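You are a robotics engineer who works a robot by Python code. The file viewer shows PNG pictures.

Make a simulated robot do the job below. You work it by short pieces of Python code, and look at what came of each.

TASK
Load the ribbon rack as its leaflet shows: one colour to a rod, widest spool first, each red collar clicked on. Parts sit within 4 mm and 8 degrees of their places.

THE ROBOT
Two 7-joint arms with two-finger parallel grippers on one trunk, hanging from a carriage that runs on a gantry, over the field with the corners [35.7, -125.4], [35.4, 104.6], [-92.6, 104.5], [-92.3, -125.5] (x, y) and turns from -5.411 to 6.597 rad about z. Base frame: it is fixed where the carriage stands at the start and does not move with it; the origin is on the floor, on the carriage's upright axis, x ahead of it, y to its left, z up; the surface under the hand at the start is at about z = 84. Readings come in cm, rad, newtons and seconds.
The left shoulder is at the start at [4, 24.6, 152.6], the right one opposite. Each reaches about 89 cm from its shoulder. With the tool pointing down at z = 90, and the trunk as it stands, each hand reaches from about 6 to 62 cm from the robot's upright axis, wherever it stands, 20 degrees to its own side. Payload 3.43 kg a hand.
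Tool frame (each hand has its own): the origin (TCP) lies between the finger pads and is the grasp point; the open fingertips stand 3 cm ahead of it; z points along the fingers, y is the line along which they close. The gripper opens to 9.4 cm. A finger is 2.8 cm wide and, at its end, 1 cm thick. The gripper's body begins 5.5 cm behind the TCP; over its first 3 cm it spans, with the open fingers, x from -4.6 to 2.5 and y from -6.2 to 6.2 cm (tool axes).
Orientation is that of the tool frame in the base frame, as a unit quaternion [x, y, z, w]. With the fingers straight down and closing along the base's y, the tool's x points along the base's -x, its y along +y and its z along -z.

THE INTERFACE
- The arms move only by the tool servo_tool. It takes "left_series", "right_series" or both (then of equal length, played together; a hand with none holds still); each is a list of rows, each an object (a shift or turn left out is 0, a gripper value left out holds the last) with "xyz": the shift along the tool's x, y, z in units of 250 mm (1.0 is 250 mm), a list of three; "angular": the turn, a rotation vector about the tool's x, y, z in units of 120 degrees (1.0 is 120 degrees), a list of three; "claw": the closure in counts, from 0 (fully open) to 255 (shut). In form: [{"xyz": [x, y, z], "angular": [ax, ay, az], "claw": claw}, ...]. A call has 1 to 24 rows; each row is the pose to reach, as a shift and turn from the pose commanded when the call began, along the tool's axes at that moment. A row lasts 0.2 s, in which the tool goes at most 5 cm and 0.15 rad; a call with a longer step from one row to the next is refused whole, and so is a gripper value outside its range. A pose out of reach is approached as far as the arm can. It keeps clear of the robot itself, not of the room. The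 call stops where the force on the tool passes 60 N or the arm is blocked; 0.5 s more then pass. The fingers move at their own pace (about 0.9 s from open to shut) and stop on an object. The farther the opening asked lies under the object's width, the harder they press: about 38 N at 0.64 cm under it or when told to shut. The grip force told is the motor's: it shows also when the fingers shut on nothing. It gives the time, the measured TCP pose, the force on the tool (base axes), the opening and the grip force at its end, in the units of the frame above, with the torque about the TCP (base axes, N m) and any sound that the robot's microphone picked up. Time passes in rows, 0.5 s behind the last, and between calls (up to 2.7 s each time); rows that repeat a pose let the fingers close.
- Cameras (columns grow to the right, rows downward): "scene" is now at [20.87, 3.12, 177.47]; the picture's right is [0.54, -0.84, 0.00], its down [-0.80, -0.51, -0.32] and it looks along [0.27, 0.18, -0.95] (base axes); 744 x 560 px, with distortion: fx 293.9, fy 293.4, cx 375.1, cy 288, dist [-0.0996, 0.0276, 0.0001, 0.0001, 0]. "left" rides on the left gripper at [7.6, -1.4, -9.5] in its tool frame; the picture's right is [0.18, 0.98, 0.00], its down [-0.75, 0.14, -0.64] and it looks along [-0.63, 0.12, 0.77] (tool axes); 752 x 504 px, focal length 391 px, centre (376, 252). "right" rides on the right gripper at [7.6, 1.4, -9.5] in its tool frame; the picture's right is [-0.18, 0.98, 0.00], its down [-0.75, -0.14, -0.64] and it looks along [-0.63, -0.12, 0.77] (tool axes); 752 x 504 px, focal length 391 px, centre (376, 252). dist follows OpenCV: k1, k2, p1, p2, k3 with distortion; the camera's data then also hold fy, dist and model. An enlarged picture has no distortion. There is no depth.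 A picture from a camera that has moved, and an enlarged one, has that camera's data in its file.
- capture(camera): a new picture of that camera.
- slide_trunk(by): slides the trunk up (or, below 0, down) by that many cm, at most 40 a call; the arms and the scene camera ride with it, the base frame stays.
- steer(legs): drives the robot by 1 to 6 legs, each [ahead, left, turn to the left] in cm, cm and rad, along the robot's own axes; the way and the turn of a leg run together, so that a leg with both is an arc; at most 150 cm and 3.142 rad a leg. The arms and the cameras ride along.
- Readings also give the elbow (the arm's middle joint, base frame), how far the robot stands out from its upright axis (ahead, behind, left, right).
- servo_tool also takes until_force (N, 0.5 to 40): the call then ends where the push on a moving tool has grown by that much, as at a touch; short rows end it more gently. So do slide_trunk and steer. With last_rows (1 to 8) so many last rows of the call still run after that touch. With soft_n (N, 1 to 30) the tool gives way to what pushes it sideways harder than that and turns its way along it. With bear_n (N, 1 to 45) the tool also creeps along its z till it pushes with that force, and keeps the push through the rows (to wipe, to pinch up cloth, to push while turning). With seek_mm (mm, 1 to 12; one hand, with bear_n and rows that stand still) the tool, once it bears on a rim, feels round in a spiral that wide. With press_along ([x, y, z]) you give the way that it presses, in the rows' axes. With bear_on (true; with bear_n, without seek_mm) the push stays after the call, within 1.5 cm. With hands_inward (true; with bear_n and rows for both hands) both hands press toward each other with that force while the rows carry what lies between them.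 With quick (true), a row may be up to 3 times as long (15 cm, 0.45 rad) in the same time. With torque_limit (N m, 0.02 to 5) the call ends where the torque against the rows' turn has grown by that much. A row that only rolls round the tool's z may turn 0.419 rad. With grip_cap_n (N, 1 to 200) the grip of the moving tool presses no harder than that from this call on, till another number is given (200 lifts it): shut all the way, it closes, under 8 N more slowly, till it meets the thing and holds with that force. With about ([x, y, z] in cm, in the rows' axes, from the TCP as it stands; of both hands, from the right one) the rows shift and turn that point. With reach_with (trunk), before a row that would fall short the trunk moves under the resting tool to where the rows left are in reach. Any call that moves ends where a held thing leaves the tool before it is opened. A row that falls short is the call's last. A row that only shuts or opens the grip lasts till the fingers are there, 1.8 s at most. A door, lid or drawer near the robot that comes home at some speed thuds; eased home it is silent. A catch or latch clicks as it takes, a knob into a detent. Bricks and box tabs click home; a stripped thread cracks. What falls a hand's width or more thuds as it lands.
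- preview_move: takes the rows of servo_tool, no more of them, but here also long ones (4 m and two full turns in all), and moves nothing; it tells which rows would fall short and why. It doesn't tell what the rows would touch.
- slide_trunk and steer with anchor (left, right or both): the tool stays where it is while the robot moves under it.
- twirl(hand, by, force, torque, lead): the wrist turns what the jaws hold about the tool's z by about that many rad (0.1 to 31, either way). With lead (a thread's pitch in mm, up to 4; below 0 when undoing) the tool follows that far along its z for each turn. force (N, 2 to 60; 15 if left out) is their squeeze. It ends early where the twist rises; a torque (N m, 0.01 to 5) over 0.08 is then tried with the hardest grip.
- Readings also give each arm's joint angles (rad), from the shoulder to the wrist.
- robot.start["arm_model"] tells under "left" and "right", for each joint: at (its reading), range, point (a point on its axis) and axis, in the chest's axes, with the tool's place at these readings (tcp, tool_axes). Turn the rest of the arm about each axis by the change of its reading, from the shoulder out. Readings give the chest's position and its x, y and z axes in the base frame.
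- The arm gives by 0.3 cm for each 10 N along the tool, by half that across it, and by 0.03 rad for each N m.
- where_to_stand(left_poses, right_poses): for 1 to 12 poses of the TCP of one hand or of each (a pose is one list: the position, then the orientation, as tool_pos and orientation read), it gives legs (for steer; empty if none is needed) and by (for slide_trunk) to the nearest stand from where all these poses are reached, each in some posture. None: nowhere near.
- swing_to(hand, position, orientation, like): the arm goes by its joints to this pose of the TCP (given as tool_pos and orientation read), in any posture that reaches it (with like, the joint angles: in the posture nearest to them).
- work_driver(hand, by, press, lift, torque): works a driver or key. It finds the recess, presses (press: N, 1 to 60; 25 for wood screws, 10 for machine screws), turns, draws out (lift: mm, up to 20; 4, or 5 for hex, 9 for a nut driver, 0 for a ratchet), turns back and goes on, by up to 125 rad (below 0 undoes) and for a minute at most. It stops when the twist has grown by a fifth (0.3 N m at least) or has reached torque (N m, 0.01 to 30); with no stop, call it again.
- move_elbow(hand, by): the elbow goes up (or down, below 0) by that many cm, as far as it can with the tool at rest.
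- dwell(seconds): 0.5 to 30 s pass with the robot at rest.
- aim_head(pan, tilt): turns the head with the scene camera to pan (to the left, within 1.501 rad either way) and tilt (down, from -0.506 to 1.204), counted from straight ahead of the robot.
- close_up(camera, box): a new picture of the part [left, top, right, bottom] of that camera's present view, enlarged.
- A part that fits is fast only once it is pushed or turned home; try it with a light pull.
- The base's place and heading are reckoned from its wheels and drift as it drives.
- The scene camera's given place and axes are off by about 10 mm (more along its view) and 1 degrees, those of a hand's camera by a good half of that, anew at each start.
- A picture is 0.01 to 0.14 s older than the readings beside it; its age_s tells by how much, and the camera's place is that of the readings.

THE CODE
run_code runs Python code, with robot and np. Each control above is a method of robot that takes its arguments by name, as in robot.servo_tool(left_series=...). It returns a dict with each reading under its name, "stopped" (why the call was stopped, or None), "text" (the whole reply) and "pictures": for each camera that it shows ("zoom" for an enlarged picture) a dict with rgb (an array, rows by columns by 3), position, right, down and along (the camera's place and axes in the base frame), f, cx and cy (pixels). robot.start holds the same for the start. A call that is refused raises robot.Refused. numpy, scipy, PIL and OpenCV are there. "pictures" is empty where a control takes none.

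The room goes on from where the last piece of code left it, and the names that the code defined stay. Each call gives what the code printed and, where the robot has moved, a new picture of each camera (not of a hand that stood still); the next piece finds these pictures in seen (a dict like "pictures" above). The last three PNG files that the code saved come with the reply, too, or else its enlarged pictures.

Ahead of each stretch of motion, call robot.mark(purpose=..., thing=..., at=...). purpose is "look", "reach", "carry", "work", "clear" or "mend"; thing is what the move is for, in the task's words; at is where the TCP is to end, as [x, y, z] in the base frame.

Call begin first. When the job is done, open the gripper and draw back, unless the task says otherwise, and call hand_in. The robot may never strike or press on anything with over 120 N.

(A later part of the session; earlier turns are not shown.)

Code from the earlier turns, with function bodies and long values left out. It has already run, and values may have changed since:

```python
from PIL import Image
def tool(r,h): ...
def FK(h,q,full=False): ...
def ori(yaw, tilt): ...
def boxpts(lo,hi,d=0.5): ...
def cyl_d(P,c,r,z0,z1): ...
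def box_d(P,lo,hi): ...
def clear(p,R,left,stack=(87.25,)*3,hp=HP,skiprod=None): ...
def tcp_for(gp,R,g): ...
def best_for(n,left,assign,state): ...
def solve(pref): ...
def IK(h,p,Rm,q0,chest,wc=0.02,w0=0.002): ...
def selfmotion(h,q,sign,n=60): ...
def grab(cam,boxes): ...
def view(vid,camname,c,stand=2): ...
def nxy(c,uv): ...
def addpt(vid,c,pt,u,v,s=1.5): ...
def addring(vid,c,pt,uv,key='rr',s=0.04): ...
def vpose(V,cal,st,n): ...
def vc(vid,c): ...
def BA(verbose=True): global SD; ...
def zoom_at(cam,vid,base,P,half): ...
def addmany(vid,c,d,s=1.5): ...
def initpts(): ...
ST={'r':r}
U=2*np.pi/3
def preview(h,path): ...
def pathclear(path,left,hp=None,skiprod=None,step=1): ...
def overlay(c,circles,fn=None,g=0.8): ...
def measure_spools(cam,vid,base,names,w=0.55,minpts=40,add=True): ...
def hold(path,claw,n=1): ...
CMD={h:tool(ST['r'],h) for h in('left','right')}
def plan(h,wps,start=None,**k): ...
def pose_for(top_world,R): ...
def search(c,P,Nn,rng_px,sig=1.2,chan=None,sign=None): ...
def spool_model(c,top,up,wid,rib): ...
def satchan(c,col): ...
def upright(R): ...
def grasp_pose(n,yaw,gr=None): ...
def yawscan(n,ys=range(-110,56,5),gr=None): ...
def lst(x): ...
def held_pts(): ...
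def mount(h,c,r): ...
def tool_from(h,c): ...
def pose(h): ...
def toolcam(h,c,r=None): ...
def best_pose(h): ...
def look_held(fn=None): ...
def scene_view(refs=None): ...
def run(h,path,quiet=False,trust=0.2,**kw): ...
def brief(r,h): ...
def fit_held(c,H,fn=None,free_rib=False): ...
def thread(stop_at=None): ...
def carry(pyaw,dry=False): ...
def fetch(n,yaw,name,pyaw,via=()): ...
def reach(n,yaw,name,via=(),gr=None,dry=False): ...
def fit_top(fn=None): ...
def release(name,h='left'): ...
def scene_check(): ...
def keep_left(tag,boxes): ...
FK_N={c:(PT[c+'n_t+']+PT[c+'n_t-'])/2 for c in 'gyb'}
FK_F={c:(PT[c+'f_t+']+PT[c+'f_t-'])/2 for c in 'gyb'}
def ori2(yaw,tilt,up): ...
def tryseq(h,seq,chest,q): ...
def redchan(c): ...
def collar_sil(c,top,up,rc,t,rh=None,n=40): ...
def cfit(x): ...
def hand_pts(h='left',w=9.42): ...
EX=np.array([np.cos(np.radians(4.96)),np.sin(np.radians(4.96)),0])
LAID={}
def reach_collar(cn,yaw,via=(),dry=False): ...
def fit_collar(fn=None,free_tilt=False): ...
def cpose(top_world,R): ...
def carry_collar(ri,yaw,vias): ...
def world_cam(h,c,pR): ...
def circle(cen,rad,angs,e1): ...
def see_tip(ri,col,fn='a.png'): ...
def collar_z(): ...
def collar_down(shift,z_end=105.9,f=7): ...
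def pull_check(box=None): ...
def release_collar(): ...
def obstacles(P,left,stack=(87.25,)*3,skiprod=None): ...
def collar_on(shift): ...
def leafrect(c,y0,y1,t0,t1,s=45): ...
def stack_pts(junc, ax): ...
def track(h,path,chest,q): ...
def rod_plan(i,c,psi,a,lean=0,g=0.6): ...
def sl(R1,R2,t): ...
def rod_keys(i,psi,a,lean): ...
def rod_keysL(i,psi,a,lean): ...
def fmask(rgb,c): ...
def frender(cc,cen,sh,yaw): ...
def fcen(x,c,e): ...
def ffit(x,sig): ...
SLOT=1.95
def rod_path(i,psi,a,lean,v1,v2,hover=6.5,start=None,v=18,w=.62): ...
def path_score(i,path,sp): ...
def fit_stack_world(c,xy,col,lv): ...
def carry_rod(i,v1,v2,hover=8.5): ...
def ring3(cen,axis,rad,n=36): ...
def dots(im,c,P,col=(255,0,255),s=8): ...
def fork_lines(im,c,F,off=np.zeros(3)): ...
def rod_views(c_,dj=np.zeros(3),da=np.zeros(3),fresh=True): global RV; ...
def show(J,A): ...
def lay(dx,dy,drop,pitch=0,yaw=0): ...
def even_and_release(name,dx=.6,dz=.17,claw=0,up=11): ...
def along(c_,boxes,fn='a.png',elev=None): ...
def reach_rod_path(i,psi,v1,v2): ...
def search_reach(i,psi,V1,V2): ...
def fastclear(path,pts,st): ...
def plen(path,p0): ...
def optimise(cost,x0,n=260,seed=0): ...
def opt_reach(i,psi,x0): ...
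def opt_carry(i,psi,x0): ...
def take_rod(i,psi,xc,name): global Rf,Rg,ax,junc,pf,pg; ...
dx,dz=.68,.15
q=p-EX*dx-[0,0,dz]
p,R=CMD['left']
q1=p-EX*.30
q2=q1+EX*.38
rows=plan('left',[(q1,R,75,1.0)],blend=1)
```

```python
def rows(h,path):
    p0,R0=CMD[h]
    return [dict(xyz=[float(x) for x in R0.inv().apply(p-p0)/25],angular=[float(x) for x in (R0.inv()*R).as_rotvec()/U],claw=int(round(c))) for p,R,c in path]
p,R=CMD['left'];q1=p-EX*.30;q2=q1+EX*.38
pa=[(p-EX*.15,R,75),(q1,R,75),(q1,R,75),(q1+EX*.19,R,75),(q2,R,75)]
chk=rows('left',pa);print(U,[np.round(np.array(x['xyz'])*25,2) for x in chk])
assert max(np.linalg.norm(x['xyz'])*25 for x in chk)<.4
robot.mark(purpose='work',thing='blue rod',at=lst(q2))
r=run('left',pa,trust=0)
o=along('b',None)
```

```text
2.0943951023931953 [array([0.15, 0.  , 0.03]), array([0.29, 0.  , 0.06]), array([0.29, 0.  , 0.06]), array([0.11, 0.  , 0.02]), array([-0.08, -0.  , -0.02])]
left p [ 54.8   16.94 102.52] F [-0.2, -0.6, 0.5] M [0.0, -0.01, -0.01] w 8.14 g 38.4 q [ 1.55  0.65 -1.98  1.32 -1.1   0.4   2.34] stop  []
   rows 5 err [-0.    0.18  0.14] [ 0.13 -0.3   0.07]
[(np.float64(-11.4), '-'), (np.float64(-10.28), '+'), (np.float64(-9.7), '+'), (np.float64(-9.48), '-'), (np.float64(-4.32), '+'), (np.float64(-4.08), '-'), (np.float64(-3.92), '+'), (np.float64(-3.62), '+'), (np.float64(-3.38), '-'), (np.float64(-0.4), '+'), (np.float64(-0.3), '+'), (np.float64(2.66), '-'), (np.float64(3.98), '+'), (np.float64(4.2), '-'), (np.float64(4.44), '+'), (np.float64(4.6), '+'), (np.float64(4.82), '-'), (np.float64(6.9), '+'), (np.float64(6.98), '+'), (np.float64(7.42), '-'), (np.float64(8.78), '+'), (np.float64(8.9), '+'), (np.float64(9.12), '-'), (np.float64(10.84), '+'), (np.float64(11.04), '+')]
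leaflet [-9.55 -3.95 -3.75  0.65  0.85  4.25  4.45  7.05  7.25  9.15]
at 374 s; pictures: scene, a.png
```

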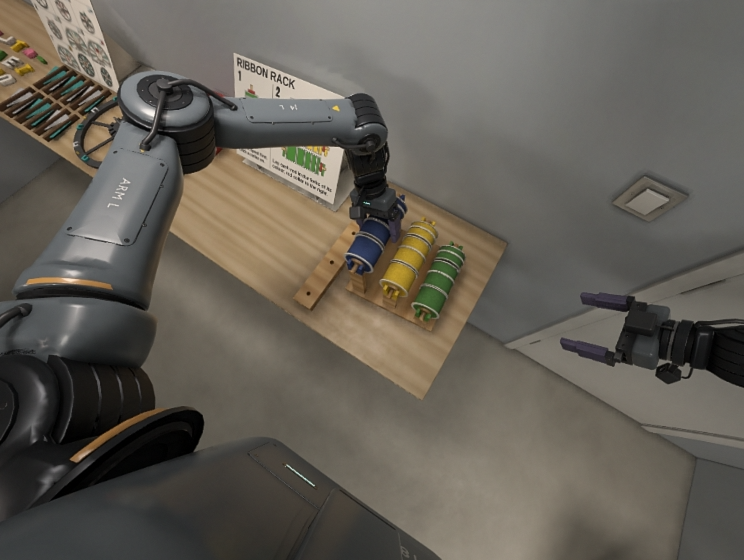

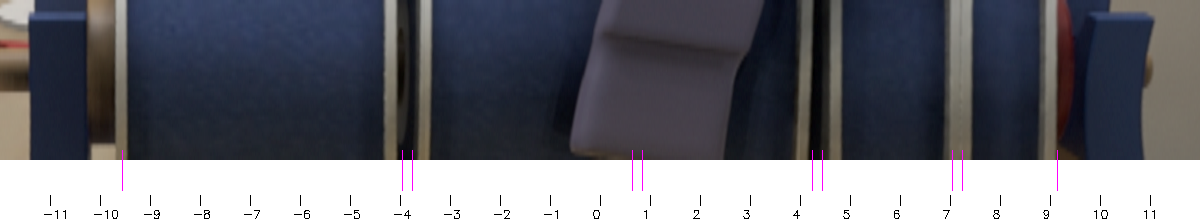

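```python
p,R=CMD['left'];zt=R.apply([0,0,1]);end=p-zt*14
robot.mark(purpose='clear',thing='blue rod',at=lst(end))
r=run('left',[(p,R,0)]+plan('left',[(p-zt*3,R,0,8),(end,R,0)],v=14,blend=2,claw0=0))
along('b',None,'a.png');along('y',None,'b.png');along('g',None,'c.png')
Image.fromarray(np.vstack([np.array(Image.open(f)) for f in('a.png','b.png','c.png')])).save('d.png')
z=robot.close_up(camera='scene',box=[320,175,490,345])['pictures']['zoom']['rgb'];Image.fromarray(z).save('e.png')
z=robot.capture(camera='right')['pictures']['right']['rgb'];Image.fromarray(z).save('f.png')
```

```text
left p [ 57.13  20.72 115.56] F [-0.2, 0.6, 0.0] M [-0.03, 0.0, 0.01] w 9.41 g 0.1 q [ 1.83  0.68 -2.06  1.31 -1.28  0.59  2.27] stop  []
   rows 9 err [-0.    0.18 -0.1 ] [ 0.13 -0.3   0.07]
[(np.float64(-11.44), '-'), (np.float64(-10.32), '+'), (np.float64(-9.74), '+'), (np.float64(-9.5), '-'), (np.float64(-4.36), '+'), (np.float64(-4.1), '-'), (np.float64(-3.98), '+'), (np.float64(-3.72), '+'), (np.float64(-3.5), '-'), (np.float64(0.42), '+'), (np.float64(0.68), '-'), (np.float64(0.76), '+'), (np.float64(0.98), '-'), (np.float64(3.86), '+'), (np.float64(4.18), '-'), (np.float64(4.4), '+'), (np.float64(4.56), '+'), (np.float64(4.78), '-'), (np.float64(6.86), '+'), (np.float64(6.96), '+'), (np.float64(7.4), '-'), (np.float64(8.76), '+'), (np.float64(8.86), '+'), (np.float64(9.08), '-'), (np.float64(10.82), '+'), (np.float64(11.0), '+')]
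leaflet [-9.55 -3.95 -3.75  0.65  0.85  4.25  4.45  7.05  7.25  9.15]
[(np.float64(-10.3), '+'), (np.float64(-9.76), '+'), (np.float64(-9.54), '-'), (np.float64(-4.36), '+'), (np.float64(-4.12), '-'), (np.float64(-3.76), '+'), (np.float64(-3.54), '-'), (np.float64(0.42), '+'), (np.float64(0.86), '-'), (np.float64(3.84), '+'), (np.float64(4.06), '-'), (np.float64(4.4), '+'), (np.float64(4.58), '+'), (np.float64(4.8), '-'), (np.float64(6.86), '+'), (np.float64(6.98), '+'), (np.float64(7.4), '-'), (np.float64(8.76), '+'), (np.float64(8.88), '+'), (np.float64(9.1), '-'), (np.float64(10.84), '+')]
leaflet [-9.55 -3.95 -3.75  0.65  0.85  4.25  4.45  7.05  7.25  9.15]
[(np.float64(-11.46), '-'), (np.float64(-9.66), '+'), (np.float64(-9.44), '-'), (np.float64(-4.28), '+'), (np.float64(-4.04), '-'), (np.float64(-3.9), '+'), (np.float64(-3.66), '-'), (np.float64(0.3), '+'), (np.float64(0.5), '-'), (np.float64(0.58), '+'), (np.float64(0.76), '-'), (np.float64(3.74), '+'), (np.float64(3.98), '-'), (np.float64(4.44), '+'), (np.float64(4.64), '+'), (np.float64(4.86), '-'), (np.float64(6.92), '+'), (np.float64(7.04), '+'), (np.float64(7.46), '-'), (np.float64(8.82), '+'), (np.float64(8.94), '+'), (np.float64(9.18), '-'), (np.float64(10.64), '+'), (np.float64(10.78), '+')]
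leaflet [-9.55 -3.95 -3.75  0.65  0.85  4.25  4.45  7.05  7.25  9.15]
at 376 s; pictures: scene, left, d.png, e.png, f.png
```

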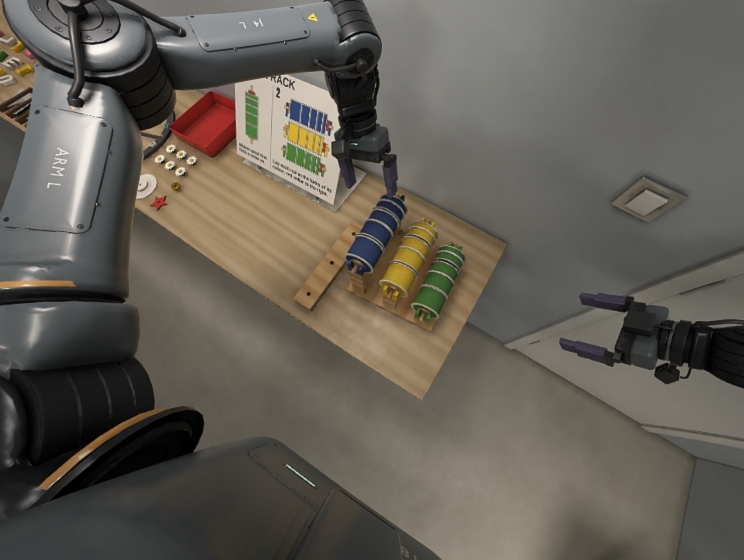

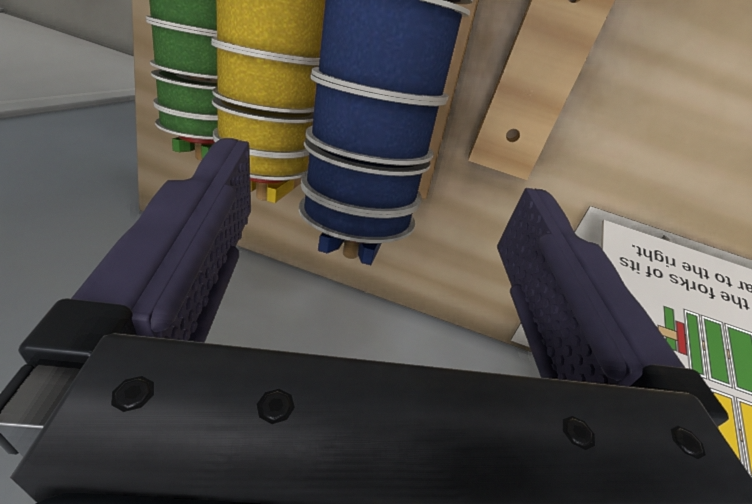

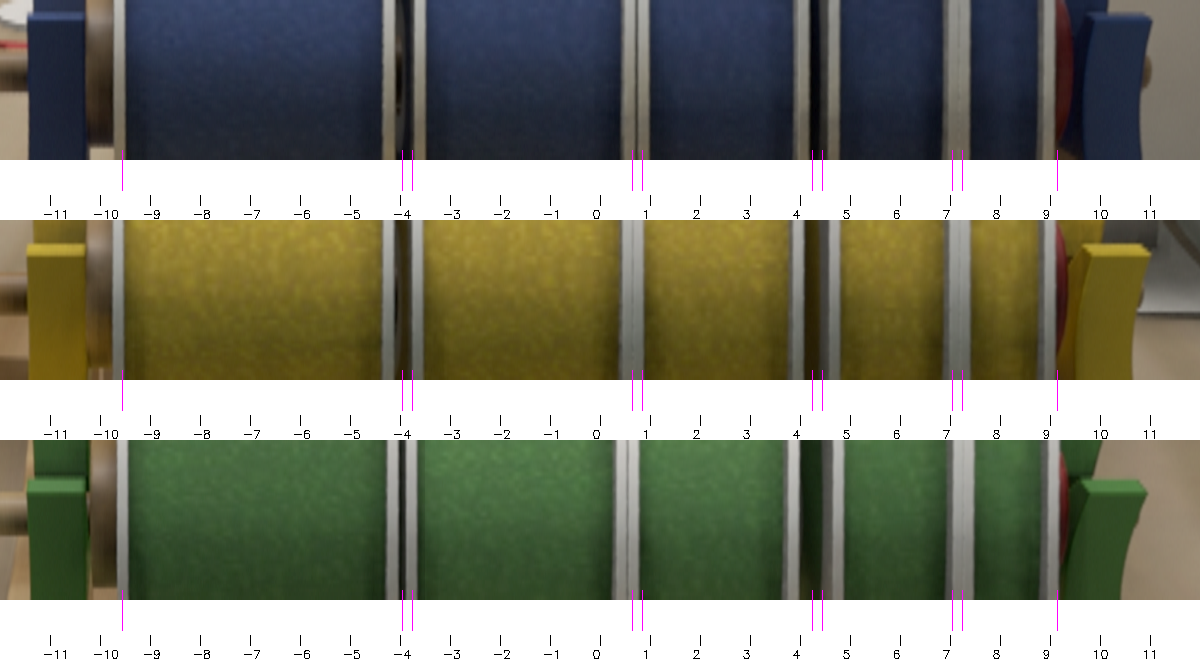

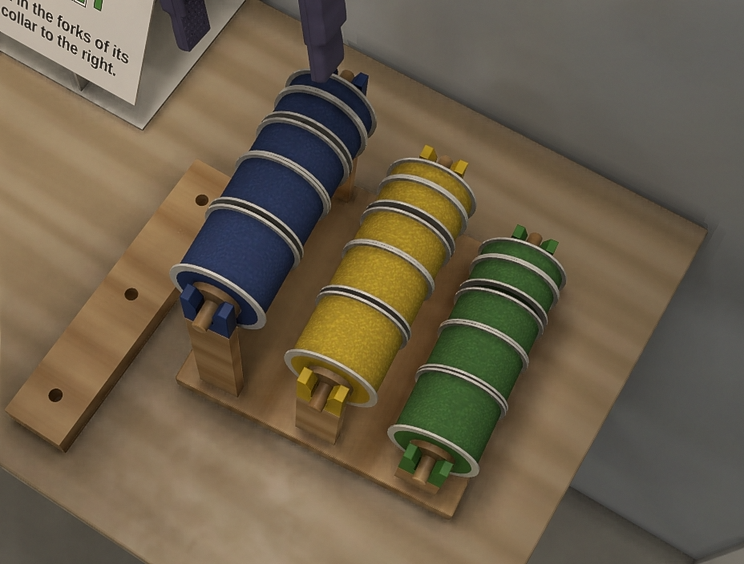

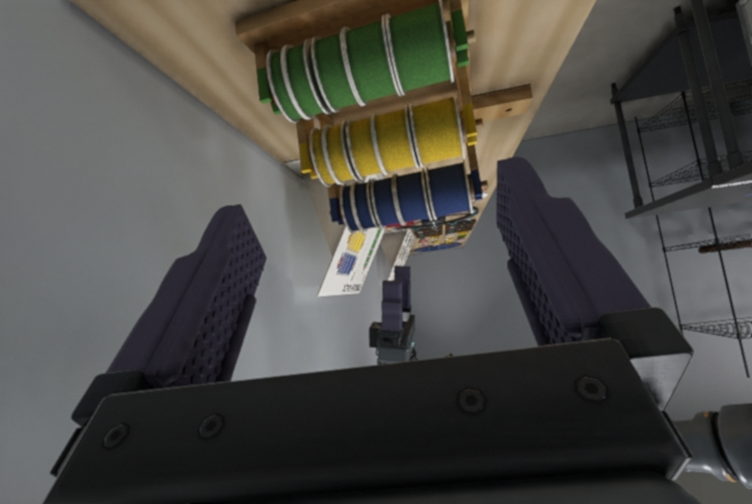

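```python
p,R=tool(ST['r'],'left');m=LAID['b']
for s in(-1,1):
    t=p+R.apply([0,s*4.7,3]);d=t-m;d-=EX*(d@EX);print('fingertip to blue spool rim',round(np.linalg.norm(d)-4,1))
a=robot.close_up(camera='scene',box=[225,65,355,215])['pictures']['zoom']['rgb'];Image.fromarray(a).save('a.png')
b=robot.close_up(camera='right',box=[220,0,520,250])['pictures']['zoom']['rgb'];Image.fromarray(b[::-1,::-1]).save('b.png')
c=robot.close_up(camera='left',box=[150,110,430,290])['pictures']['zoom']['rgb'];Image.fromarray(c[::-1,::-1]).save('c.png')
```

```text
fingertip to blue spool rim 8.4
fingertip to blue spool rim 8.6
at 376 s; pictures: a.png, b.png, c.png
```

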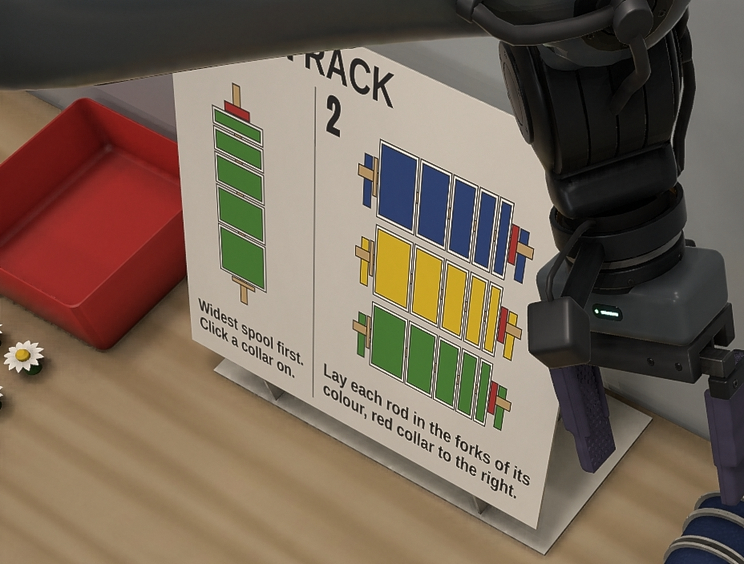

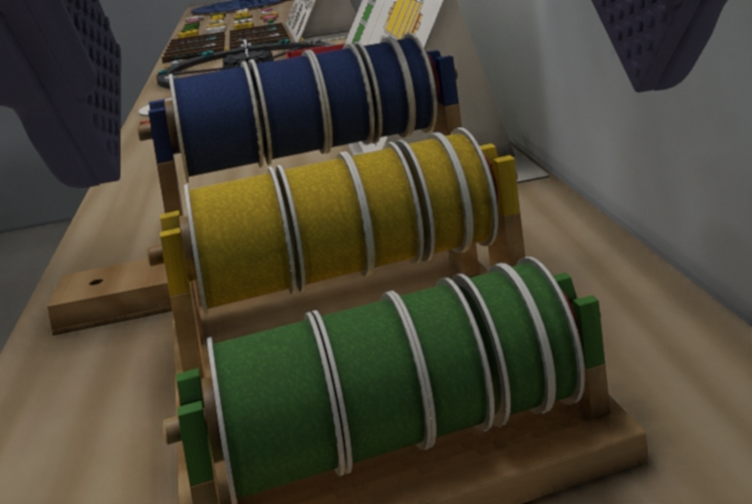

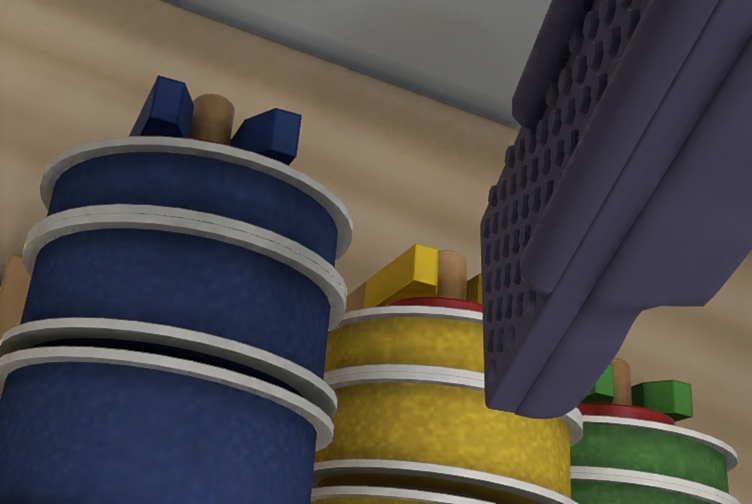

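Request:
hand_in()

```text
Handed in.
```

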